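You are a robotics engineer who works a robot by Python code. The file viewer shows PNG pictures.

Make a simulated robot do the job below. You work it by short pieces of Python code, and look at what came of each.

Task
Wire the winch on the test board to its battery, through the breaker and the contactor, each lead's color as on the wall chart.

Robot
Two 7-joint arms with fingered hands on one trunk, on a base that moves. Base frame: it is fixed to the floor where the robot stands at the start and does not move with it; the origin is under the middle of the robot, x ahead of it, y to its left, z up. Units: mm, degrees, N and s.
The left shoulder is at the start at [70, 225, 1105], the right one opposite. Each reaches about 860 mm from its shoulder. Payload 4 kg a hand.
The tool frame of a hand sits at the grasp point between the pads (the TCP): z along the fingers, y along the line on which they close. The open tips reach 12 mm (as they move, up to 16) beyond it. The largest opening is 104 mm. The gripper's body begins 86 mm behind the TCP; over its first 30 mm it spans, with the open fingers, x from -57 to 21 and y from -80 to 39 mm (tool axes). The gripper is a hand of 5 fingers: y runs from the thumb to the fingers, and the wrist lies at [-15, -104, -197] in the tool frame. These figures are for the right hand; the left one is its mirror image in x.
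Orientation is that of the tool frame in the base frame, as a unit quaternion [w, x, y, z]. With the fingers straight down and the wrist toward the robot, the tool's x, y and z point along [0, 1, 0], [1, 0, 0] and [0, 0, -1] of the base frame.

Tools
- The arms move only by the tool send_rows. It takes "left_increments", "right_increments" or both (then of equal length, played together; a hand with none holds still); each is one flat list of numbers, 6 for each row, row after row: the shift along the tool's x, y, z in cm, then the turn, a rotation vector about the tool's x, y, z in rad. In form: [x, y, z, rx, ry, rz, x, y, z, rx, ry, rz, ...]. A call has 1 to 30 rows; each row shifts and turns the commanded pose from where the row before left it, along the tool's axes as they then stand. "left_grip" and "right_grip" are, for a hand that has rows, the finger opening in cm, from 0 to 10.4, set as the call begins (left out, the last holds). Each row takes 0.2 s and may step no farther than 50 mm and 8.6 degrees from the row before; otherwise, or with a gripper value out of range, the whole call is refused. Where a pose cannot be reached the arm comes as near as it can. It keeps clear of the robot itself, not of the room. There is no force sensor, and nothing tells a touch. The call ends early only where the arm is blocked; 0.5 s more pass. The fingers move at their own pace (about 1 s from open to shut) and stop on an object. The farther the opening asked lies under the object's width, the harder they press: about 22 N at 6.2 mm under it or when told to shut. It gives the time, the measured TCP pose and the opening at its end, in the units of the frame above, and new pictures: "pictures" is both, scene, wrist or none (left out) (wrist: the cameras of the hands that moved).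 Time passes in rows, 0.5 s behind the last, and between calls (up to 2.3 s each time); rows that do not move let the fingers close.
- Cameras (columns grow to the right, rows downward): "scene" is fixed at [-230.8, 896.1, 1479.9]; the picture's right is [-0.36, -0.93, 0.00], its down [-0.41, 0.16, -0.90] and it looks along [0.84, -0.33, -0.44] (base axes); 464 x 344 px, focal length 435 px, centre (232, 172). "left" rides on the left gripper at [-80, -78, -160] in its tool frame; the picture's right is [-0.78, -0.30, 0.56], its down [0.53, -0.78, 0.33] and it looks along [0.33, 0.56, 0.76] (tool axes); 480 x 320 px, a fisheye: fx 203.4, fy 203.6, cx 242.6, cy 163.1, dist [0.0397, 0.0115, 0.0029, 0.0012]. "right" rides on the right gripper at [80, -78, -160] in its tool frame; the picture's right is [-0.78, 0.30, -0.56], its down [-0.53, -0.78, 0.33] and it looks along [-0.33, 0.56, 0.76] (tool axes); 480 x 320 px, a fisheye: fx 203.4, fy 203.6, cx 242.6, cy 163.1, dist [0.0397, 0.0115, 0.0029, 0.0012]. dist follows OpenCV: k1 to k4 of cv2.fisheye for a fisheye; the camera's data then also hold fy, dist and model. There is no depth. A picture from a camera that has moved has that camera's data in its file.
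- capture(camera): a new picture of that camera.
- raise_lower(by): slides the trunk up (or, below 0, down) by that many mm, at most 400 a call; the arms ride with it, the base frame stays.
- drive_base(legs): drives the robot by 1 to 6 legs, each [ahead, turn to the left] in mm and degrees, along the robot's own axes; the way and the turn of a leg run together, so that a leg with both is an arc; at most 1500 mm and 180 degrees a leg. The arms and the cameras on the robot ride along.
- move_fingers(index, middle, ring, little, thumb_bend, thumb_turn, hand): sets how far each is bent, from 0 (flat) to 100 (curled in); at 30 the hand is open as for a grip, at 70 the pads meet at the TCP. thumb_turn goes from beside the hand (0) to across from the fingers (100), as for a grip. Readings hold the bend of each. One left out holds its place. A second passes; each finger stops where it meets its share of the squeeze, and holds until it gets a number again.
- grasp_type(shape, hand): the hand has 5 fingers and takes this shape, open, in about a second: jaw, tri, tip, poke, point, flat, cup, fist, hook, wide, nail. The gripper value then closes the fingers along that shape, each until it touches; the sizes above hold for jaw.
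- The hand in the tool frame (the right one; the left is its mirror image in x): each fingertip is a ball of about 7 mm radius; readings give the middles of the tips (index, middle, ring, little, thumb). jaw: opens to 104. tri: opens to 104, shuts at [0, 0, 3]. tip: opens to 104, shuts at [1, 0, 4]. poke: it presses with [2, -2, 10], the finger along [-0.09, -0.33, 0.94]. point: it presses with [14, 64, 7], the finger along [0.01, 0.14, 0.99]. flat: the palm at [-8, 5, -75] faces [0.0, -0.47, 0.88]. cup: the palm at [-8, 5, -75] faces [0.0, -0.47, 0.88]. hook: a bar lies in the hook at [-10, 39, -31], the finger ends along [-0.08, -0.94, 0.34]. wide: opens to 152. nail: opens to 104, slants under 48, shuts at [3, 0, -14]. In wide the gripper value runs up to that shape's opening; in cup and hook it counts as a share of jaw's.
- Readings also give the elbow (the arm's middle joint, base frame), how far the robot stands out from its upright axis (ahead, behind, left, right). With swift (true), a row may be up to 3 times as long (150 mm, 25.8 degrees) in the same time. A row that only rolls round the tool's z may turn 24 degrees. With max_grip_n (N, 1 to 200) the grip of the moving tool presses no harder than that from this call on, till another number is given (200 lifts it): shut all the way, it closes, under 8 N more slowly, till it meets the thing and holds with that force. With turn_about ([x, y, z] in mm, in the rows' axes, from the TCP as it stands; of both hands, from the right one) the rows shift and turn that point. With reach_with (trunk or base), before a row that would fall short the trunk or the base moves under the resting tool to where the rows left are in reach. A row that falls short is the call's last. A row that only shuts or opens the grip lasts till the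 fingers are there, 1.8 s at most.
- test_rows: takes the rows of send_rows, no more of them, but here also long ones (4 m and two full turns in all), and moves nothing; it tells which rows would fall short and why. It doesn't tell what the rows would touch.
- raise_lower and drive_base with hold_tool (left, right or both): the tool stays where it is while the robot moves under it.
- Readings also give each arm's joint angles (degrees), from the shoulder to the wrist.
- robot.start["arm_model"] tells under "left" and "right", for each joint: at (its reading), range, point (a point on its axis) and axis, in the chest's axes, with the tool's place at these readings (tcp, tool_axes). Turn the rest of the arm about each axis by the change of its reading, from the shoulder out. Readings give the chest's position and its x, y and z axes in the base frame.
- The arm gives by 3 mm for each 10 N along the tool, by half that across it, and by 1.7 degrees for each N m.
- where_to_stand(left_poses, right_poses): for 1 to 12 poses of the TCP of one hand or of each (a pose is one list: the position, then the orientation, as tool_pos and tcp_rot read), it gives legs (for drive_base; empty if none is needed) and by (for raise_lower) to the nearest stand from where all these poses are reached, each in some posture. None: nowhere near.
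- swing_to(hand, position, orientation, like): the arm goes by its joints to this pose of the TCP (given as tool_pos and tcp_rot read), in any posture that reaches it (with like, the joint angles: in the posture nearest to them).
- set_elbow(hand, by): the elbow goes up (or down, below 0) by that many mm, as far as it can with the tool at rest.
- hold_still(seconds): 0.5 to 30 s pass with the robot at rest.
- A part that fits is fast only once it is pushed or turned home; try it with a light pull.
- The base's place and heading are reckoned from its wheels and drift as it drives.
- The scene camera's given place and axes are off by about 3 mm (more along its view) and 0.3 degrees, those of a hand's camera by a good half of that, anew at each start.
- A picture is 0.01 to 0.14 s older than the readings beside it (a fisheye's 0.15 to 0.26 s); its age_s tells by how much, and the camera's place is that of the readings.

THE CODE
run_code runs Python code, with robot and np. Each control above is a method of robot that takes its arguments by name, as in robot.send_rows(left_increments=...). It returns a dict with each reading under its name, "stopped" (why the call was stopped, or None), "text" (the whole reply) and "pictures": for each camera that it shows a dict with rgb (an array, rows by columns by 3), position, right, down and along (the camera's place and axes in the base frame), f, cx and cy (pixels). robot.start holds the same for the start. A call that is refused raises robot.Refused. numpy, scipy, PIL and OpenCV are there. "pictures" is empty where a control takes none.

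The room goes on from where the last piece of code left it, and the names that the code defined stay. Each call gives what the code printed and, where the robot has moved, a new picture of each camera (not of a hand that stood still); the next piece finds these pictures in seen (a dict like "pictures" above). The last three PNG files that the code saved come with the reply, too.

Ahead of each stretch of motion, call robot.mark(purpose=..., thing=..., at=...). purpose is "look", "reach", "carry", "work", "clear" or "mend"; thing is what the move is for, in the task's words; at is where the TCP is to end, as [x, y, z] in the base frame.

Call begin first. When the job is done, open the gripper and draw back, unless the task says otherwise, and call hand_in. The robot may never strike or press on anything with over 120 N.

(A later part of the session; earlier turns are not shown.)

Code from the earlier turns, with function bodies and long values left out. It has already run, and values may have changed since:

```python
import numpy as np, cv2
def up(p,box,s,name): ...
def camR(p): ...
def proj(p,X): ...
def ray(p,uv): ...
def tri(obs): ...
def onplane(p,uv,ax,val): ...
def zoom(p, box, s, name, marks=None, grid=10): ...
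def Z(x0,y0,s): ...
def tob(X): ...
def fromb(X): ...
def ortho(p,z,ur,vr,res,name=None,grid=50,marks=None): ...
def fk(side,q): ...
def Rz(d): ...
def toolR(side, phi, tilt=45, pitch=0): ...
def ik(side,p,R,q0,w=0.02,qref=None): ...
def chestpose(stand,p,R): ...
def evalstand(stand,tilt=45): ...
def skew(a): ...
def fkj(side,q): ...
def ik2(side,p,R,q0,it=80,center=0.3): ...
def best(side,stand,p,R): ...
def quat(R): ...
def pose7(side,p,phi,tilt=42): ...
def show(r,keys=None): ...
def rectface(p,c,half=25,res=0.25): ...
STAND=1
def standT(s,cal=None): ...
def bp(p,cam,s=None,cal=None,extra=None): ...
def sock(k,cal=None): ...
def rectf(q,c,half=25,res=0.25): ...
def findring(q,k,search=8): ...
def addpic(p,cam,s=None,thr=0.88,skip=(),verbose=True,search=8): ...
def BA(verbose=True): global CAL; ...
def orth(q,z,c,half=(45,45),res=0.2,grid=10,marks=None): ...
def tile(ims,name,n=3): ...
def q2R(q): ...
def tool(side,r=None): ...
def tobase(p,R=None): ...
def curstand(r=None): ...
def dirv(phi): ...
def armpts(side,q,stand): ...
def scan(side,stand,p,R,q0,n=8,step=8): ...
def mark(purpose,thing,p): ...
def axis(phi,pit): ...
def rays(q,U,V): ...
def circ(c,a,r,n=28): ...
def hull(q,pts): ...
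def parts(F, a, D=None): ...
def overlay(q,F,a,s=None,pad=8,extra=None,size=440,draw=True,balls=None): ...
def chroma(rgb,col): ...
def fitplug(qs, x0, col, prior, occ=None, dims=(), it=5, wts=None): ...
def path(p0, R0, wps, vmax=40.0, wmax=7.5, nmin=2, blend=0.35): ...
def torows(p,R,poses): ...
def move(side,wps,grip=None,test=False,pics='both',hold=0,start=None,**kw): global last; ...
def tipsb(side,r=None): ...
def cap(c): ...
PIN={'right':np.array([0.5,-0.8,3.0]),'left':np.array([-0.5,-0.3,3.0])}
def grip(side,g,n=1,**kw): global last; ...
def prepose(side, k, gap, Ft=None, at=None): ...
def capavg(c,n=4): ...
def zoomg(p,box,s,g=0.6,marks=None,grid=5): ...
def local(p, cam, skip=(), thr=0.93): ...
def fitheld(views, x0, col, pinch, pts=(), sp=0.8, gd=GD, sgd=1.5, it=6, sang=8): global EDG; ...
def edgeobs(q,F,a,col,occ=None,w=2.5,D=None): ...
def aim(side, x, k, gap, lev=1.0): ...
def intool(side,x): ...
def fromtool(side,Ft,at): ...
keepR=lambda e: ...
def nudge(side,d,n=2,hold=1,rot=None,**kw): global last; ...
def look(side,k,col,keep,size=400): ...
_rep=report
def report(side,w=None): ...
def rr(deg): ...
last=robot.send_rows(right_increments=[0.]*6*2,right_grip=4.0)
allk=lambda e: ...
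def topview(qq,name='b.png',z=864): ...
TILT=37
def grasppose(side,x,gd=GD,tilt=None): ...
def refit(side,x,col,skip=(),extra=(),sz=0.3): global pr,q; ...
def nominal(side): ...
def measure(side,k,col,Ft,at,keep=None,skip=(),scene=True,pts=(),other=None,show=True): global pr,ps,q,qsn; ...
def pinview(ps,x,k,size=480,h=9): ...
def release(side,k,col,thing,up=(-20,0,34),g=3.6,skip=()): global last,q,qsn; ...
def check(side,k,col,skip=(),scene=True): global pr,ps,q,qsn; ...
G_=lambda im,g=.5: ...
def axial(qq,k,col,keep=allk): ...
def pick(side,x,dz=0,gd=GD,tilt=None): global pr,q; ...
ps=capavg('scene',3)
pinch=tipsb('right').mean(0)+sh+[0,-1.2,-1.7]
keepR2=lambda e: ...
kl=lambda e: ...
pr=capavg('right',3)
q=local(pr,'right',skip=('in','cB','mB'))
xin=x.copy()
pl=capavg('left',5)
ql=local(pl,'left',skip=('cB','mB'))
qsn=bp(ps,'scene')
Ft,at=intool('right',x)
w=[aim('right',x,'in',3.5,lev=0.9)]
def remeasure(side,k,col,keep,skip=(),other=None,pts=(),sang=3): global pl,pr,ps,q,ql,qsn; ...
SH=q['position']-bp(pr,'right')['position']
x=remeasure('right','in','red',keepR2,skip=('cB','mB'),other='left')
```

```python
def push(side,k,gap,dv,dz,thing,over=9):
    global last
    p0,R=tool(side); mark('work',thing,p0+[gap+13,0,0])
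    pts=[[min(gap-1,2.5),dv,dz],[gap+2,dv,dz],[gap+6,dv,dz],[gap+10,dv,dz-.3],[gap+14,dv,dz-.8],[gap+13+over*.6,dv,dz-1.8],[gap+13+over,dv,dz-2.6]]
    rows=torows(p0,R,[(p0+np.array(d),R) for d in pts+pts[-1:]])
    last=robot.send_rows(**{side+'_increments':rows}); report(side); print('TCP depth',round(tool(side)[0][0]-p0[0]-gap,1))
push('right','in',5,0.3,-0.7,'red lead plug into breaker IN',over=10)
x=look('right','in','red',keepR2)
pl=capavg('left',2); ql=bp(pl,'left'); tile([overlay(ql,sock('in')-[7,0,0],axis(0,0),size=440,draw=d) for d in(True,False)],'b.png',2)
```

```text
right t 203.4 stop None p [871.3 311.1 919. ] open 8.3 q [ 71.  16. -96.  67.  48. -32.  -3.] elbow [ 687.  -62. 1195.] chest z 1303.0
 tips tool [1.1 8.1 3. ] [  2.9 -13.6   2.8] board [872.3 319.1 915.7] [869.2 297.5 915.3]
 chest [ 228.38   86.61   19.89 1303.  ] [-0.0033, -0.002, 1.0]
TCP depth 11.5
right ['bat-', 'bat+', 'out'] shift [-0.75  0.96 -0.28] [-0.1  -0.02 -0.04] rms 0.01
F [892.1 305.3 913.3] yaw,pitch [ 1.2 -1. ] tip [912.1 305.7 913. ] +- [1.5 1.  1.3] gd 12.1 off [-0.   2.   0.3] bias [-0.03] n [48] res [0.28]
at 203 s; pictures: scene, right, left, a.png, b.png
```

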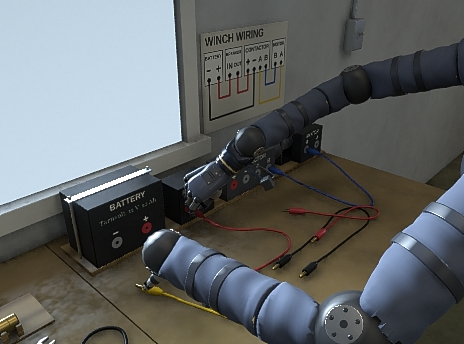

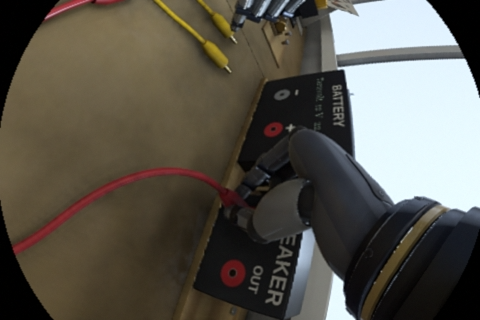

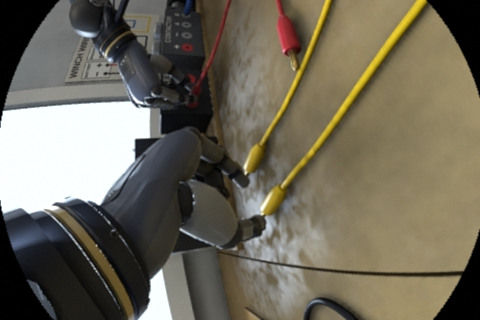

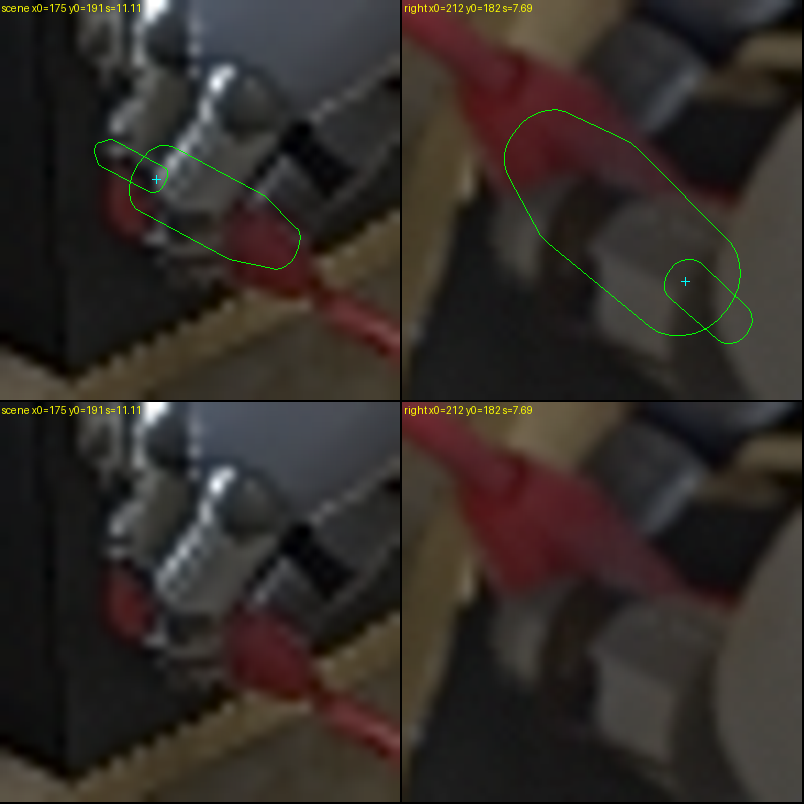

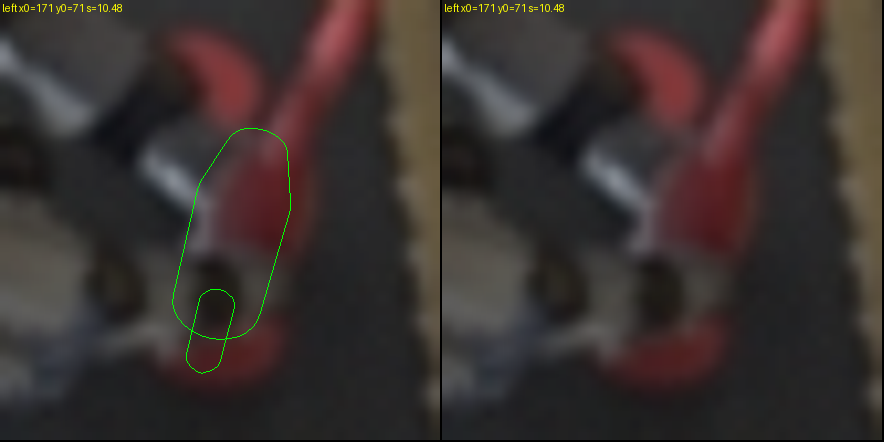

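```python
pr=capavg('right',2); q=local(pr,'right',skip=('in','cB','mB')); ps=capavg('scene',4); qsn=bp(ps,'scene'); pl=capavg('left',3); ql=local(pl,'left',skip=('in','cB','mB'))
s=sock('in'); keepR3=lambda e:keepR2(e)&(e[:,0]<244)
x=fitheld([(q,keepR3,1),(qsn,lambda e:e[:,0]>196.5,1),(ql,lambda e:(e[:,0]>196)&(e[:,1]<94),.7)],np.r_[s-[8,0,0],0,0],'red',s-[24,0,0],sp=2,gd=16,sgd=8,sang=4,it=8)
tile([overlay(kk,x[:3],axis(*x[3:]),size=440,pad=7,draw=d,extra=[s]) for d in (True,False) for kk in (q,qsn,ql)],'a.png',3)
```

```text
right ['bat-', 'bat+', 'out'] shift [-0.75  0.94 -0.28] [-0.11 -0.02 -0.04] rms 0.02
left ['c+', 'c-', 'cA'] shift [ 0.26  0.3  -0.03] [ 0.04 -0.01 -0.01] rms 0.02
F [894.7 306.6 912.2] yaw,pitch [0.5 1.6] tip [914.7 306.7 912.8] +- [0.5 1.  1.3] gd 14.7 off [ 0.   3.3 -1.4] bias [-0.08 -0.01  0.3 ] n [43, 18, 13] res [0.24, 0.18, 0.26]
at 203 s; pictures: a.png
```

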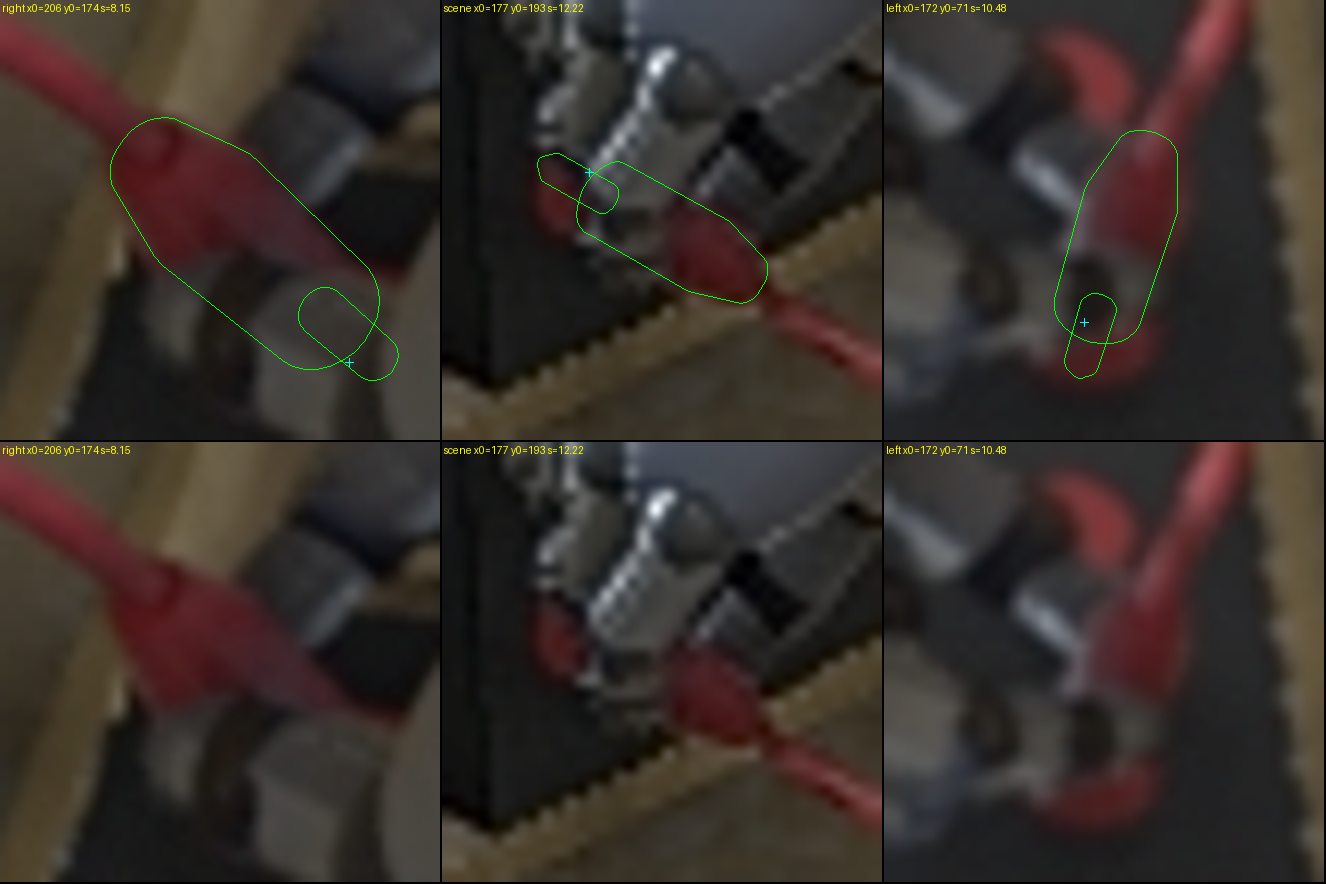

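```python
nudge('right',[2,-3.5,0],n=2)
pr=capavg('right',2); q=local(pr,'right',skip=('in','cB','mB')); ps=capavg('scene',4); qsn=bp(ps,'scene'); pl=capavg('left',3); ql=local(pl,'left',skip=('in','cB','mB'))
x=fitheld([(q,keepR3,1),(qsn,lambda e:e[:,0]>196.5,1),(ql,lambda e:(e[:,0]>196)&(e[:,1]<94),.7)],np.r_[s-[8,0,0],0,0],'red',s-[24,0,0],sp=2,gd=16,sgd=8,sang=4,it=8)
tile([overlay(kk,x[:3],axis(*x[3:]),size=440,pad=7,draw=d,extra=[s]) for d in (True,False) for kk in (q,qsn,ql)],'a.png',3)
```

```text
right t 204.2 stop None p [873.4 309.6 919.6] open 8.4 q [ 71.  16. -96.  67.  48. -32.  -4.] elbow [ 687.  -65. 1196.] chest z 1301.8
 tips tool [1.1 8.1 3. ] [  2.9 -13.6   2.8] board [874.5 317.6 916.4] [871.4 296.1 915.9]
 chest [ 228.86   88.81   19.9  1301.8 ] [-0.0029, -0.0012, 1.0]
right ['bat-', 'bat+', 'out'] shift [-0.2   1.94 -0.97] [-0.07  0.06  0.03] rms 0.02
left ['c+', 'c-', 'cA'] shift [-0.06 -0.01  0.26] [-0.02  0.02 -0.01] rms 0.02
F [895.8 306.  911.8] yaw,pitch [1.4 0.6] tip [915.8 306.5 912. ] +- [0.6 0.9 1.3] gd 15.9 off [-0.   2.5 -1.6] bias [-0.05  0.07  0.52] n [41, 19, 14] res [0.22, 0.19, 0.22]
at 204 s; pictures: scene, a.png
```

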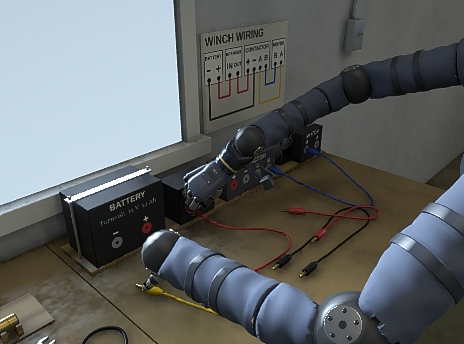

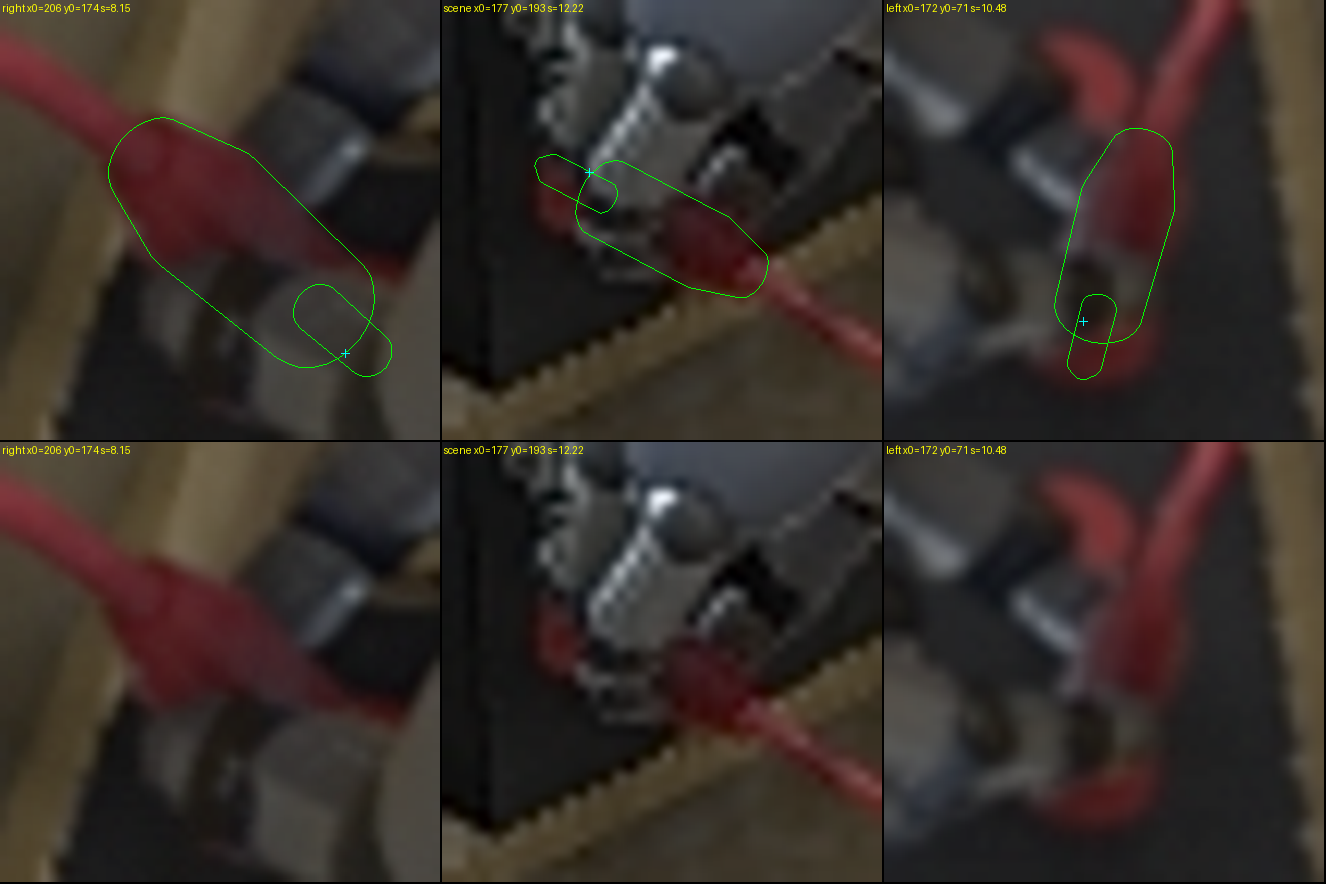

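```python
nudge('right',[1,-3,1],n=2)
pr=capavg('right',2); q=local(pr,'right',skip=('in','cB','mB')); ps=capavg('scene',4); qsn=bp(ps,'scene'); pl=capavg('left',3); ql=local(pl,'left',skip=('in','cB','mB'))
x=fitheld([(q,keepR3,1),(qsn,lambda e:e[:,0]>196.5,1),(ql,lambda e:(e[:,0]>196)&(e[:,1]<94),.7)],np.r_[s-[8,0,0],0,0],'red',s-[24,0,0],sp=2,gd=16,sgd=8,sang=4,it=8)
tile([overlay(kk,x[:3],axis(*x[3:]),size=440,pad=7,draw=d,extra=[s]) for d in (True,False) for kk in (q,qsn,ql)],'a.png',3)
```

```text
right t 205.0 stop None p [876.1 309.4 919.1] open 8.4 q [ 71.  17. -96.  68.  49. -32.  -4.] elbow [ 685.  -69. 1194.] chest z 1302.7
 tips tool [1.1 8.1 3. ] [  2.1 -13.8   2.9] board [877.2 317.5 915.9] [874.9 295.7 915.6]
 chest [ 229.57   88.92   19.9  1302.7 ] [-0.0029, -0.0004, 1.0]
right ['bat-', 'bat+', 'out'] shift [-0.88  1.58 -1.13] [-0.1   0.03 -0.04] rms 0.01
left ['c+', 'c-', 'cA'] shift [0.27 0.14 0.71] [0.02 0.06 0.01] rms 0.04
F [897.6 306.2 910.3] yaw,pitch [ 5.4 -3.9] tip [917.4 308.  908.9] +- [0.7 0.9 1.3] gd 17.9 off [-0.3  1.4 -1.7] bias [-0.09  0.11  0.34] n [43, 18, 15] res [0.21, 0.14, 0.21]
at 205 s; pictures: scene, a.png
```

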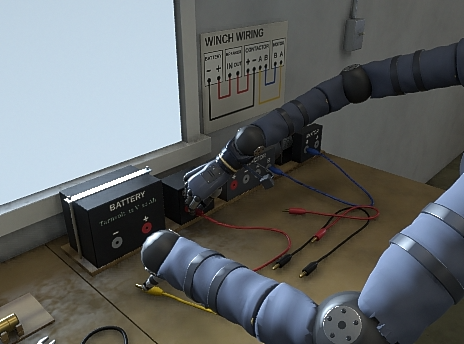

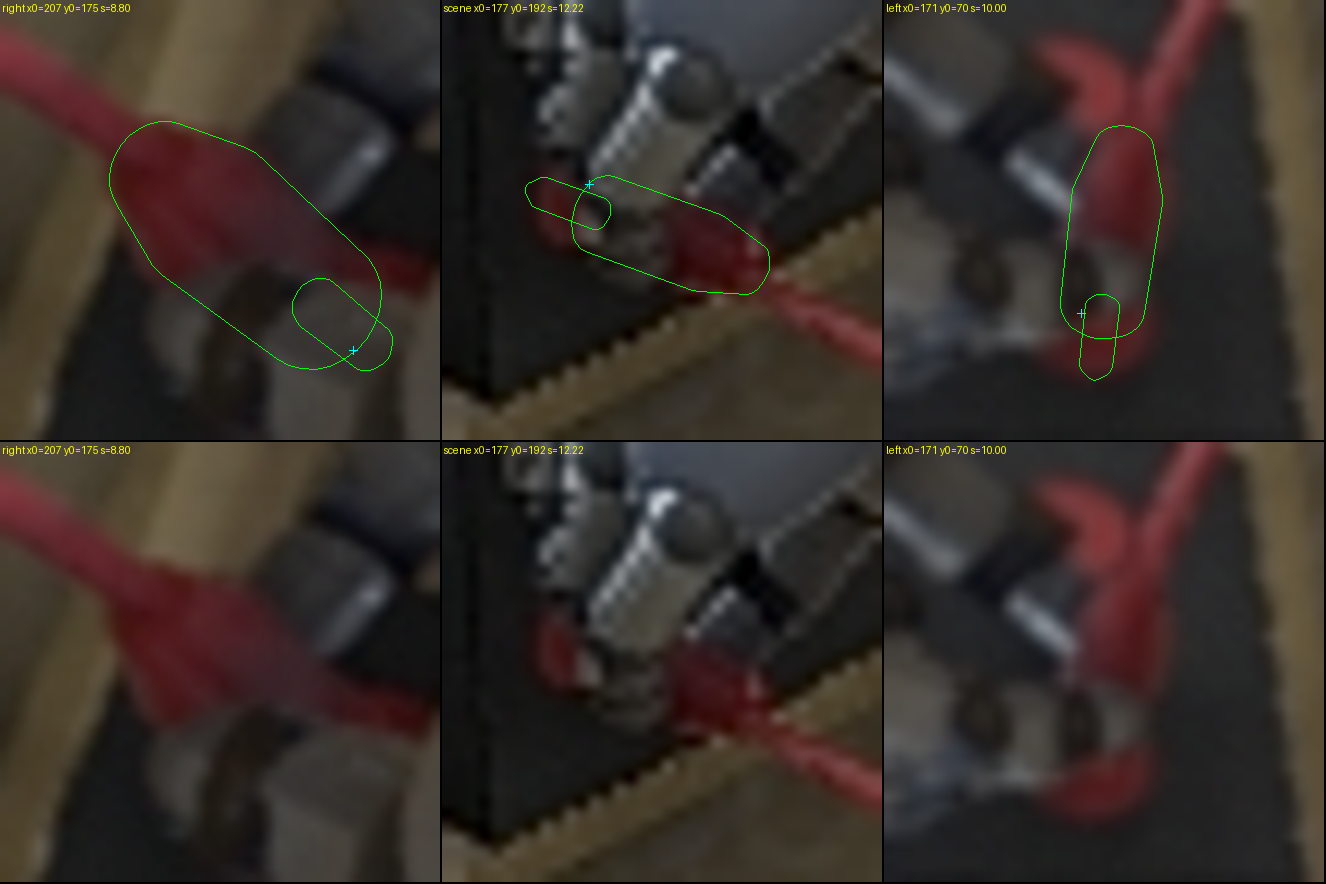

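```python
def seq(side,ds,**kw):
    global last
    p0,R=tool(side); last=robot.send_rows(**{side+'_increments':torows(p0,R,[(p0+np.array(d,float),R) for d in ds])},**kw); report(side)
seq('right',[[1.5,-2.5,0],[3,-2.5,2],[4,0,2],[4,0,-2],[4,-2.5,-2],[4,-1,0],[4,-1,0]])
def depth3(k,col,skip,kr=keepR3):
    global q,qsn,ql
    s=sock(k); q=local(capavg('right',2),'right',skip=skip); qsn=bp(capavg('scene',4),'scene'); ql=local(capavg('left',3),'left',skip=skip)
    x=fitheld([(q,kr,1),(qsn,lambda e:e[:,0]>196.5,1),(ql,lambda e:(e[:,0]>196)&(e[:,1]<94),.7)],np.r_[s-[6,0,0],0,0],col,s-[24,0,0],sp=2,gd=16,sgd=8,sang=2,it=8)
    tile([overlay(kk,x[:3],axis(*x[3:]),size=440,pad=7,draw=d,extra=[s]) for d in (True,False) for kk in (q,qsn,ql)],'a.png',3); return x
x=depth3('in','red',('in','cB','mB'),lambda e:keepR2(e)&(e[:,0]<240))
```

```text
right t 206.5 stop None p [879.3 306.6 920.6] open 8.0 q [ 71.  17. -96.  67.  50. -32.  -5.] elbow [ 688.  -64. 1194.] chest z 1302.7
 tips tool [0.4 9.  3.5] [  2.1 -13.8   2.9] board [881.3 315.5 917.3] [878.1 292.9 917.1]
 chest [ 230.05   89.25   19.89 1302.7 ] [-0.0027, 0.0, 1.0]
right ['bat-', 'bat+', 'out'] shift [ 0.    0.19 -0.98] [-0.03 -0.   -0.07] rms 0.03
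left ['c+', 'c-', 'cA'] shift [0.31 0.25 0.78] [ 0.02  0.07 -0.01] rms 0.05
F [903.2 304.9 912.4] yaw,pitch [ 3.5 -0.9] tip [923.2 306.1 912.1] +- [0.7 1.2 1.5] gd 23.3 off [-0.   0.4 -0.4] bias [0.06 0.05 0.38] n [32, 12, 12] res [0.43, 0.22, 0.35]
at 207 s; pictures: scene, right, a.png
```

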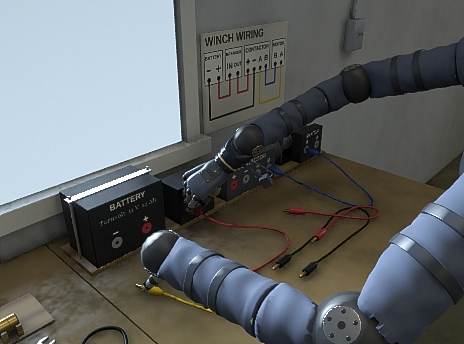

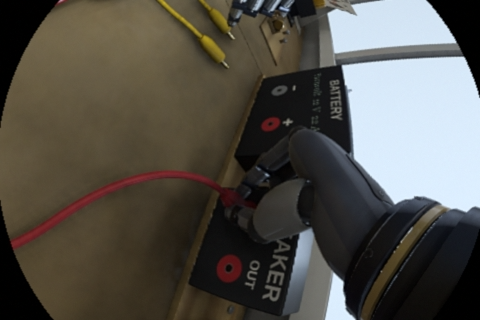

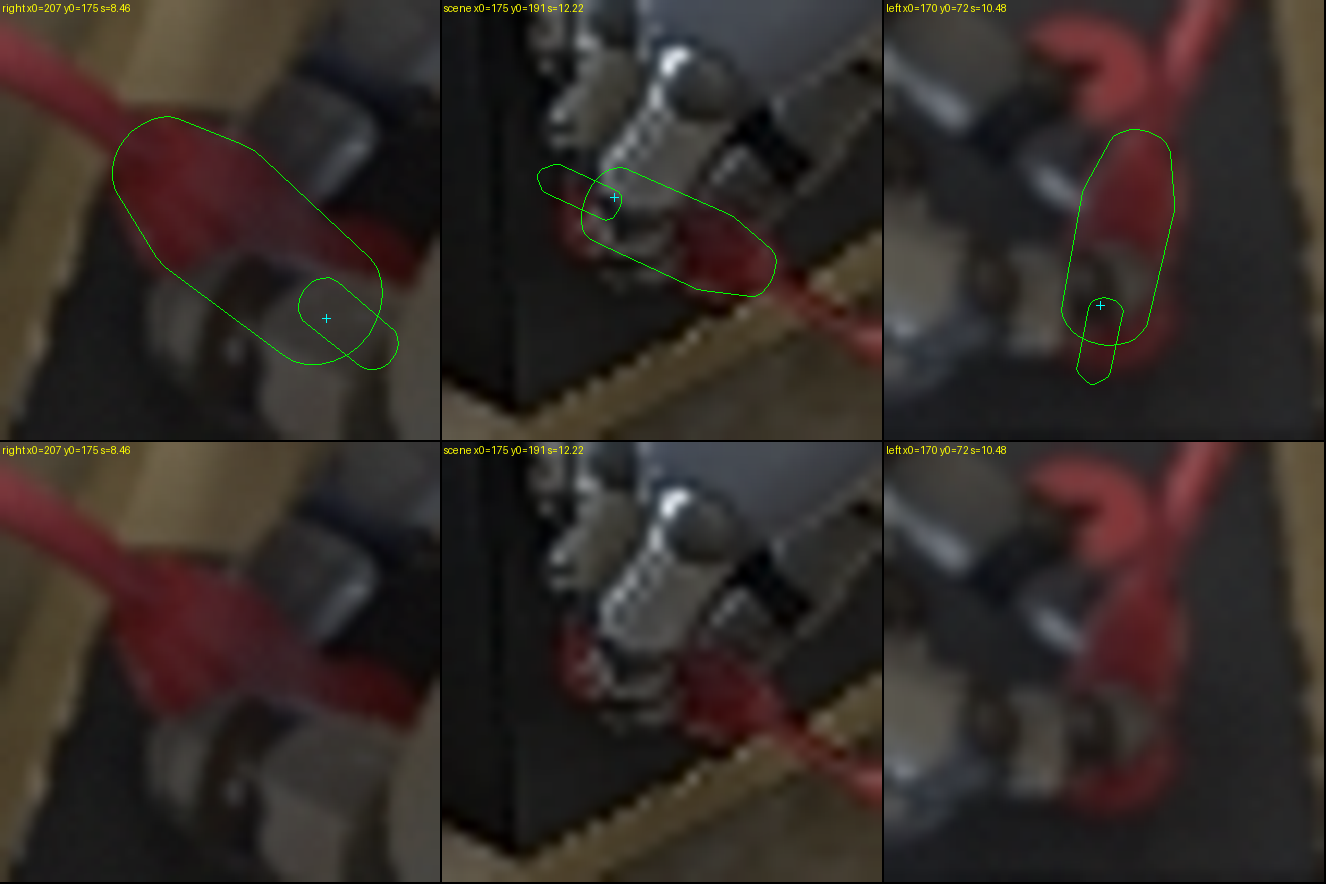

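```python
def force():
    A,b=standT(STAND); t=A@np.array(last['chest axes'][2]); return (np.array([t[0]-0.00017,t[1]-0.0001])/-0.00014).round(0)
_rep2=report
def report(side,w=None):
    _rep(side,w); print(' push (u,v) from trunk lean ~N',force())
seq('right',[[2,0,0],[4,-1,-1.5],[4,-1,-1.5]])
x=depth3('in','red',('in','cB','mB'),lambda e:keepR2(e)&(e[:,0]<240))
seq('right',[[-5,2,1],[-10,5,2.5],[-15,7,3.5],[-18,7.5,4],[-18,7.5,4]])
x=depth3('in','red',('in','cB','mB'),lambda e:keepR2(e)&(e[:,0]<240))
```

```text
right t 207.2 stop None p [879.8 306.7 920.6] open 8.5 q [ 71.  16. -96.  66.  51. -31.  -6.] elbow [ 686.  -64. 1196.] chest z 1302.9
 tips tool [0.4 9.  3.5] [  2.1 -13.8   2.9] board [881.7 315.6 917.3] [878.6 293.  917.1]
 push (u,v) from trunk lean ~N [29. -7.]
right ['bat-', 'bat+', 'out'] shift [-0.15  1.39  0.21] [-0.09 -0.02  0.03] rms 0.01
left ['c+', 'c-', 'cA'] shift [0.57 0.44 0.4 ] [0.08 0.04 0.04] rms 0.03
F [903.  304.7 912.9] yaw,pitch [ 3.4 -0.1] tip [922.9 305.9 912.9] +- [0.6 1.1 1.4] gd 23.0 off [-0.   0.2 -0.3] bias [-0.02  0.03  0.23] n [35, 14, 11] res [0.35, 0.24, 0.24]
right t 208.3 stop None p [878.6 307.9 918.7] open 8.1 q [ 72.  17. -97.  68.  47. -33.  -2.] elbow [ 687.  -69. 1199.] chest z 1300.8
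 tips tool [0.4 9.  3.5] [  0.5 -12.7   2. ] board [880.6 316.7 915.4] [878.2 295.1 916.8]
 push (u,v) from trunk lean ~N [-1. -3.]
right ['bat-', 'bat+', 'out'] shift [-0.09  1.99 -0.67] [-0.13  0.02  0.03] rms 0.02
left ['c+', 'c-', 'cA'] shift [0.32 0.15 0.77] [0.02 0.09 0.07] rms 0.02
F [903.  304.9 912.2] yaw,pitch [ 3. -1.] tip [923.  306.  911.8] +- [0.7 1.2 1.5] gd 23.1 off [-0.   0.6 -0.7] bias [0.07 0.07 0.2 ] n [30, 13, 13] res [0.44, 0.18, 0.37]
at 208 s; pictures: scene, left, a.png
```

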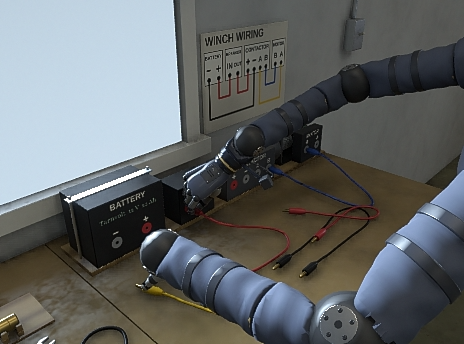

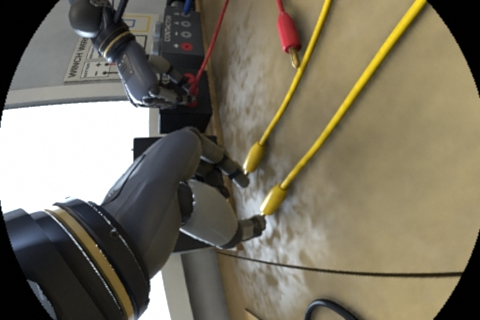

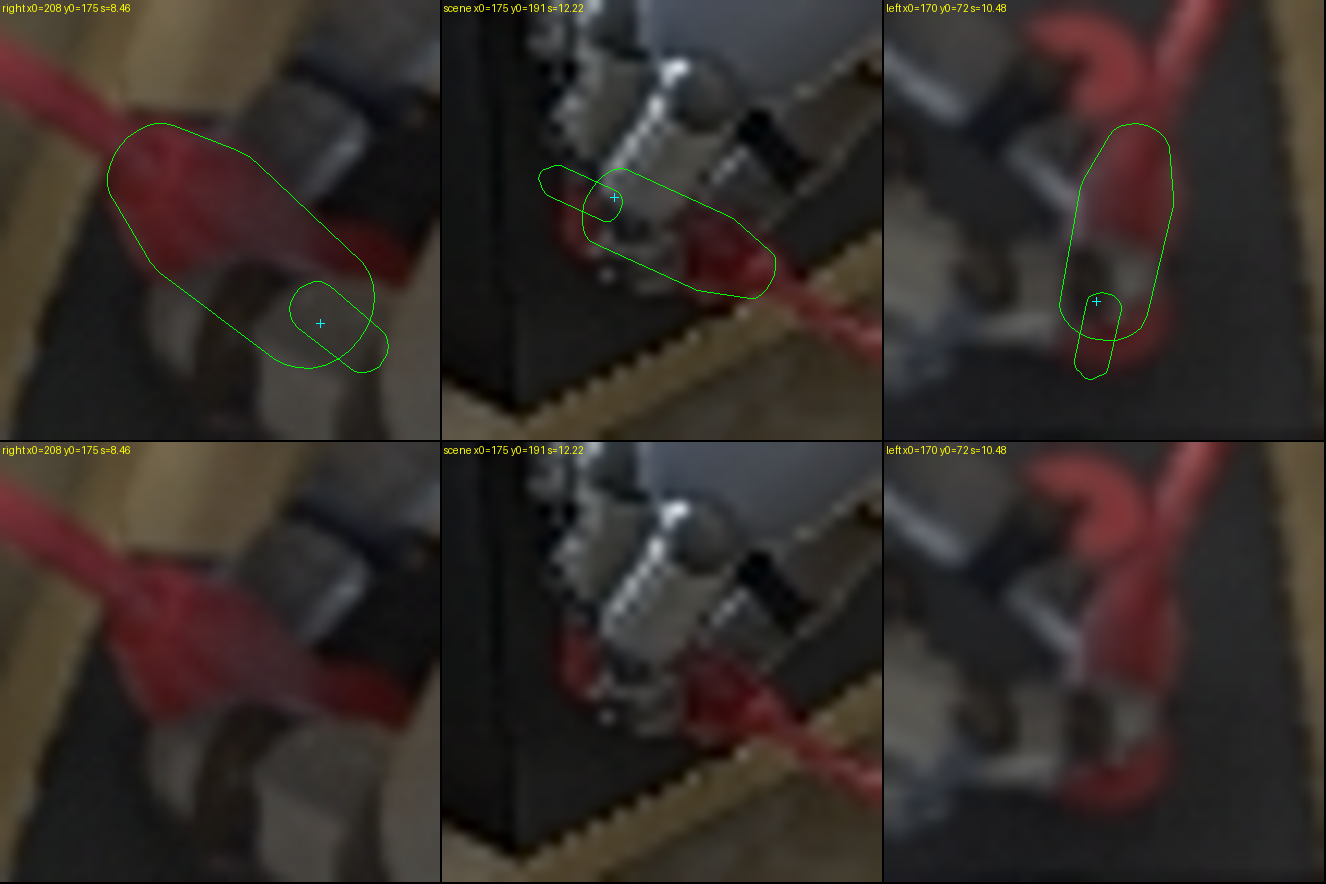

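```python
nudge('right',[-3,0,0.5],n=2)
x=depth3('in','red',('in','cB','mB'),lambda e:keepR2(e)&(e[:,0]<240))
```

```text
right t 209.0 stop None p [877.7 307.2 918.7] open 8.0 q [ 72.  17. -97.  69.  46. -33.  -1.] elbow [ 688.  -69. 1196.] chest z 1301.1
 tips tool [0.4 9.  3.5] [  0.5 -12.7   2. ] board [879.8 316.  915.4] [877.4 294.4 916.9]
 push (u,v) from trunk lean ~N [-6. -3.]
right ['bat-', 'bat+', 'out'] shift [-0.67  1.95 -0.76] [-0.1  -0.03 -0.09] rms 0.02
left ['c+', 'c-', 'cA'] shift [0.35 0.17 0.73] [0.03 0.08 0.06] rms 0.02
F [903.1 305.  912.2] yaw,pitch [ 3.8 -0.6] tip [923.1 306.3 912. ] +- [0.7 1.1 1.4] gd 23.2 off [-0.   0.3 -0.8] bias [0.07 0.03 0.33] n [29, 14, 13] res [0.43, 0.2, 0.4]
at 209 s; pictures: scene, a.png
```

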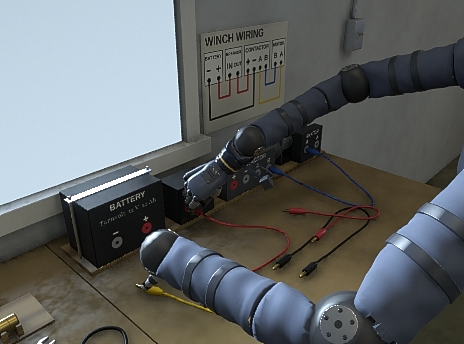

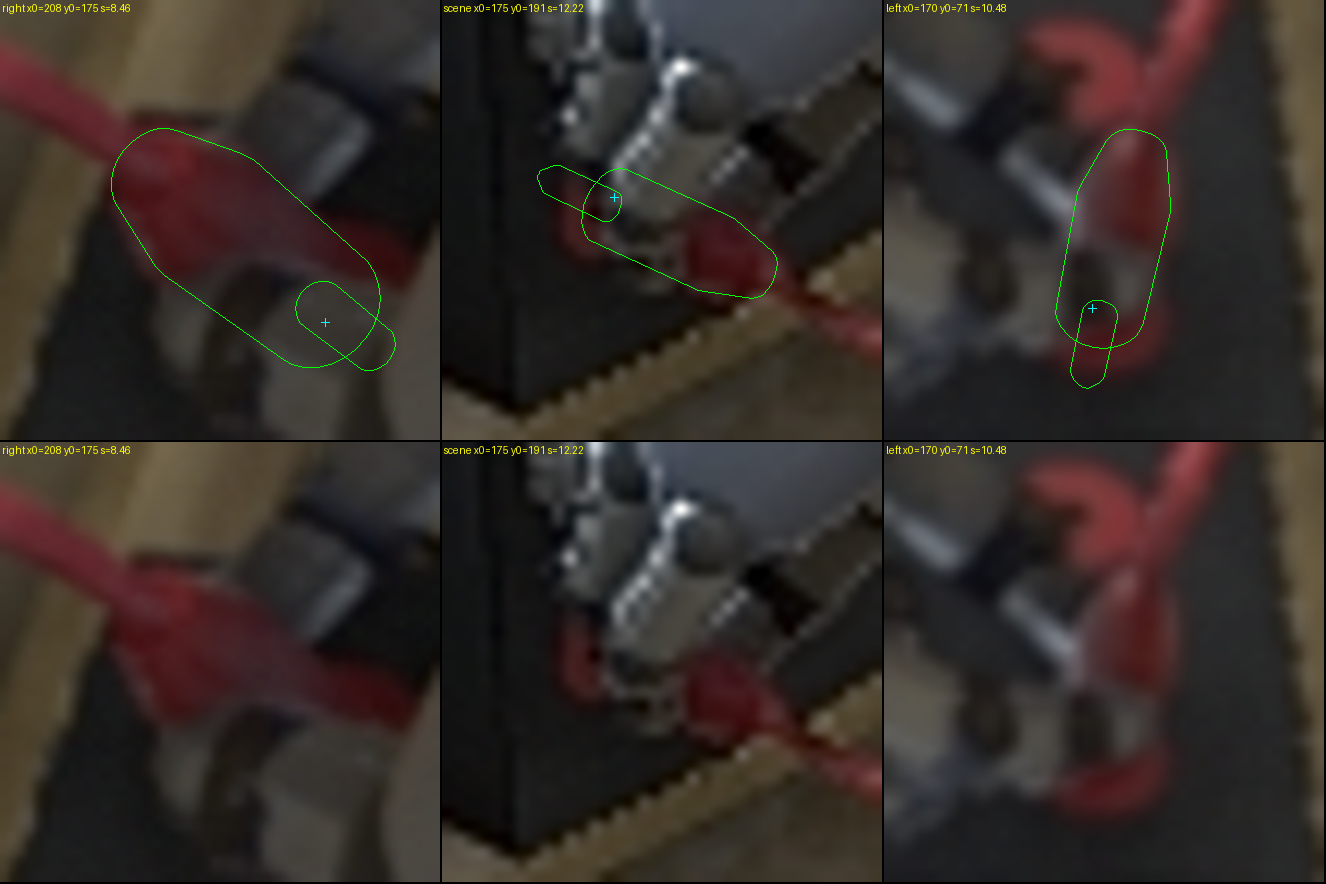

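```python
x=release('right','in','red','red lead plug',up=(-14,0,34),skip=('cB','mB')); topview(qsn)
```

```text
right t 211.4 stop None p [858.7 306.6 953.8] open 38.0 q [ 74.  19. -95.  77.  45. -39.   2.] elbow [ 692.  -81. 1208.] chest z 1301.2
 tips tool [-0.2 24.4  3.7] [  0.1 -26.    2.6] board [862.5 330.7 950.4] [858.  280.5 951.8]
 push (u,v) from trunk lean ~N [1. 0.]
right ['bat-', 'bat+', 'out'] shift [ 0.05  1.12 -2.41] [-0.02  0.12 -0.02] rms 0.03
F [900.6 305.7 909.1] yaw,pitch [ 6.6 -9.6] tip [920.2 308.  905.7] +- [0.5 0.3 0.5] gd 21.2 off [-0.1  0.2 -0.7] bias [ 0.3  -0.03] n [67, 42] res [0.43, 0.59]
at 211 s; pictures: scene, right, a.png, b.png
```

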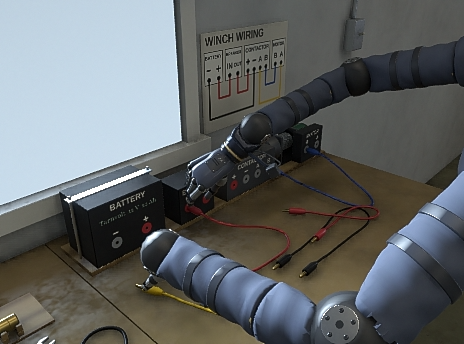

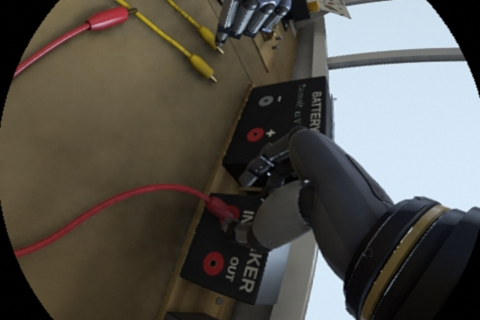

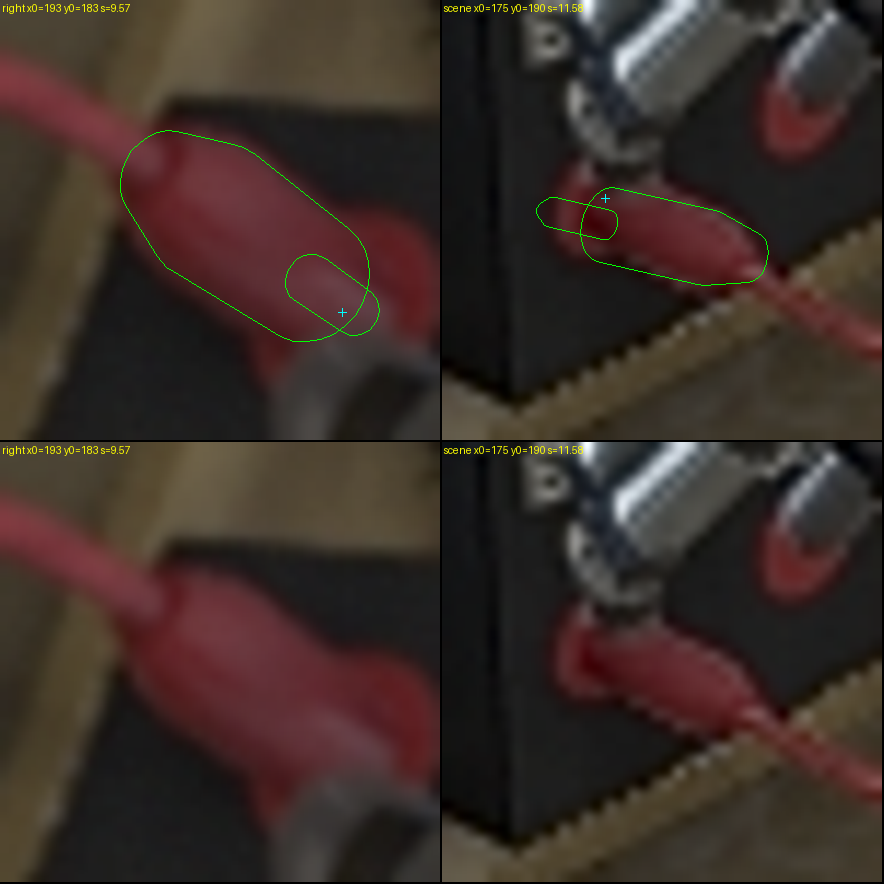

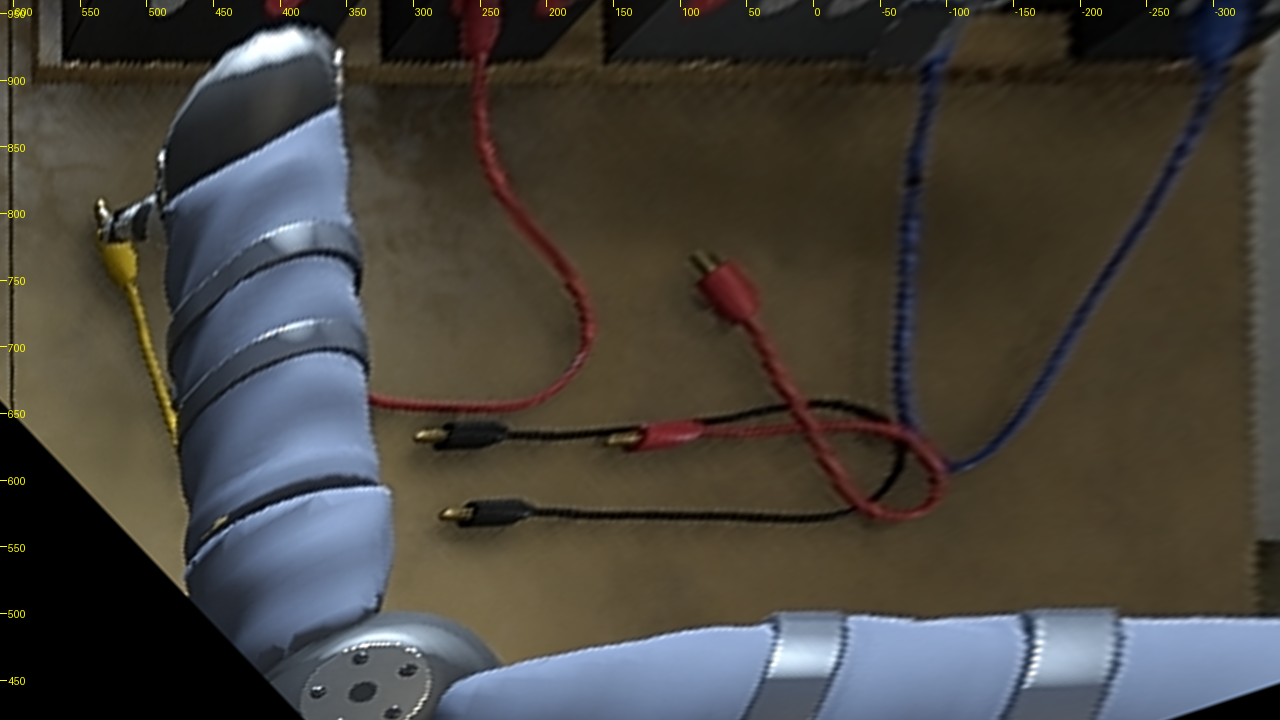

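```python
def ringmask(qq,k,extra=None):
    eq=hull(qq,circ(sock(k),np.array([1.,0,0]),15))[1]
    return lambda e:((e@eq[:,:2].T+eq[:,2]).max(1)>1.5)&(True if extra is None else extra(e))
def depth(qs,k,col,F0=900,name=None,extra=None):
    s=sock(k); out=[]
    for qq in qs:
        x=fitheld([(qq,ringmask(qq,k,extra),1)],np.r_[F0,s[1],s[2]-.5,0,0],col,s-[24,0,.5],sp=.4,gd=F0-880,sgd=10,sang=.5,it=8); out.append(overlay(qq,x[:3],axis(*x[3:]),size=330,pad=7,extra=[s]))
    return out
ql=local(capavg('left',3),'left',skip=('in','cB','mB'))
ims=depth([q,qsn,ql],'in','red',903)+depth([qsn],'mB','blue',897)+depth([qsn],'cB','blue',897)
tile(ims,'a.png',3)
```

```text
left ['c+', 'c-', 'cA'] shift [0.08 0.07 0.58] [-0.01  0.06  0.02] rms 0.02
F [905.3 303.3 912.8] yaw,pitch [0.4 0. ] tip [925.3 303.4 912.8] +- [0.7 0.5 0.5] gd 25.3 off [ 0. -0.  0.] bias [0.43] n [50] res [0.34]
F [903.1 302.8 913.1] yaw,pitch [ 0.1 -0.1] tip [923.1 302.8 913. ] +- [1.8 0.6 0.6] gd 23.1 off [ 0.  -0.3  0.4] bias [0.05] n [26] res [0.19]
F [902.7 303.1 912.6] yaw,pitch [ 0. -0.] tip [922.7 303.1 912.5] +- [1.2 0.5 0.4] gd 22.7 off [-0.   0.  -0.2] bias [0.03] n [27] res [0.13]
F [ 898.7 -207.1  913. ] yaw,pitch [-0.  0.] tip [ 918.7 -207.1  913. ] +- [2.3 0.5 0.5] gd 18.7 off [-0.  -0.1  0.2] bias [0.06] n [26] res [0.14]
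F [895.1 -12.1 912.8] yaw,pitch [ 0.  -0.1] tip [915.1 -12.1 912.8] +- [2.7 0.5 0.5] gd 15.1 off [ 0.  -0.1  0.1] bias [0.08] n [13] res [0.28]
at 211 s; pictures: a.png
```

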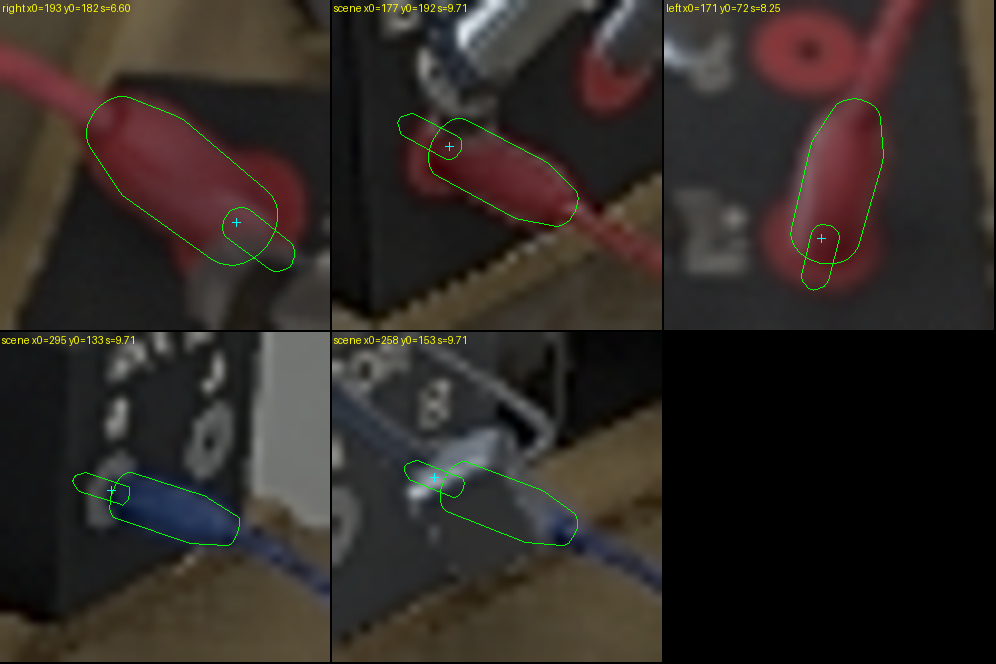

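```python
def regrip(side,k,F,skip,thing,pre=()):
    global q,pr
    R=toolR(side,0,TILT); s=sock(k); G=np.array([F-23,s[1],s[2]]); pg=G-R@PIN[side]
    mark('mend',thing,pg)
    move(side,list(pre)+[(pg+[-8,0,38],R),(pg+[0,0,14],R)],grip=3.4,vmax=35,hold=1,pics='none',blend=0.5)
    pr=capavg(side,2); q=local(pr,side,skip=skip); sh=q['position']-bp(pr,side)['position']
    tile([overlay(q,np.array([F,s[1],s[2]-.5]),axis(0,0),size=500,pad=25,balls=tipsb(side)+sh)],'a.png',1)
    return pg-sh,R
pg,Rg=regrip('right','cB',897,('in','cB','mB'),'blue lead plug in contactor B'); print(pg)
```

```text
right t 214.4 stop None p [872.6 -11.1 930.6] open 34.9 q [  76.   67. -109.  100.   50.  -11.  -21.] elbow [ 607. -327. 1256.] chest z 1301.3
 err [0.04 0.41 0.67] [-0.06  0.22  0.04]
 tips tool [-0.5 23.4  4.2] [ -0.7 -25.    3.4] board [875.5  12.3 927.5] [875.3 -36.1 928.3]
 push (u,v) from trunk lean ~N [3. 2.]
right ['out', 'c+'] shift [-0.01 -0.26  0.07] [-0.01 -0.04 -0.04] rms 0.03
[872.60880155 -11.2133924  915.85672339]
at 214 s; pictures: scene, right, a.png
```

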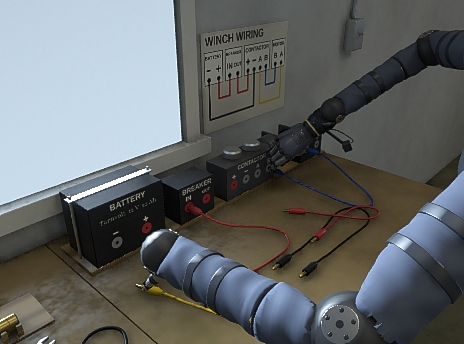

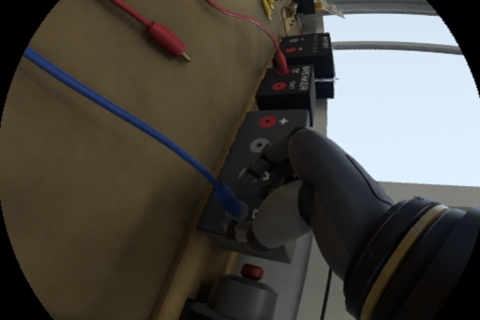

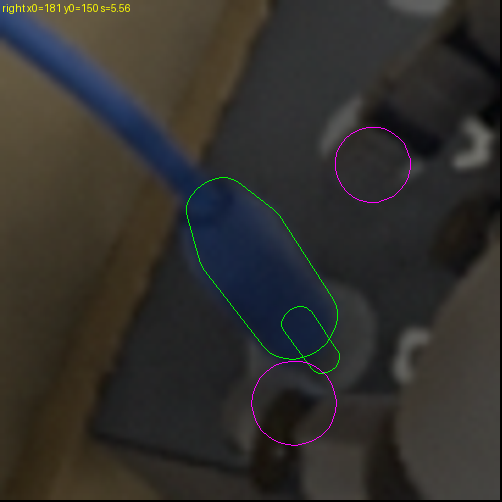

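```python
move('right',[(pg+[0,1.0,0.3],Rg)],vmax=7,nmin=3,pics='none')
grip('right',0.0,n=4)
p0,_=tool('right'); mark('work','blue lead plug into contactor B',p0+[7,0,0])
seq('right',[[3,-1,0],[7,-3,0],[11,-5,0],[11,-5,0]]); print(tool('right')[0]-p0)
x=look('right','cB','blue',keepR)
```

```text
right t 215.6 stop None p [872.7 -11.7 916. ] open 34.9 q [  70.   66. -104.   99.   45.  -10.  -18.] elbow [ 606. -328. 1246.] chest z 1301.3
 err [ 0.05 -1.52 -0.16] [-0.03 -0.49 -0.16]
 tips tool [-0.5 23.4  4.2] [ -0.7 -25.    3.4] board [875.7  11.7 913. ] [875.2 -36.7 913.7]
 push (u,v) from trunk lean ~N [1. 2.]
right t 218.1 stop None p [873.  -11.4 915.5] open 11.7 q [  70.   66. -105.   99.   45.  -10.  -18.] elbow [ 606. -328. 1246.] chest z 1301.3
 tips tool [ 0.4 11.9  4.5] [  0.6 -13.7   1.5] board [875.5   0.5 911.7] [873.4 -25.1 914. ]
 push (u,v) from trunk lean ~N [-1.  0.]
right t 219.1 stop None p [876.6 -11.9 916.3] open 11.7 q [  74.   65. -110.   97.   50.   -8.  -21.] elbow [ 612. -324. 1250.] chest z 1298.8
 tips tool [ 0.4 11.9  4.5] [  1.4 -12.4   2.3] board [879.   -0.  912.5] [877.  -24.3 913.6]
 push (u,v) from trunk lean ~N [15. -6.]
[ 3.59446936 -0.57427346  0.8       ]
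right ['out', 'c+'] shift [-0.43  0.74  0.47] [-0.04 -0.05 -0.03] rms 0.02
F [898.8 -12.7 913. ] yaw,pitch [1.1 0.8] tip [918.8 -12.3 913.3] +- [1.4 1.  0.9] gd 18.8 off [ 0.  -1.  -0.4] bias [0.17] n [69] res [0.35]
at 219 s; pictures: scene, right, a.png
```

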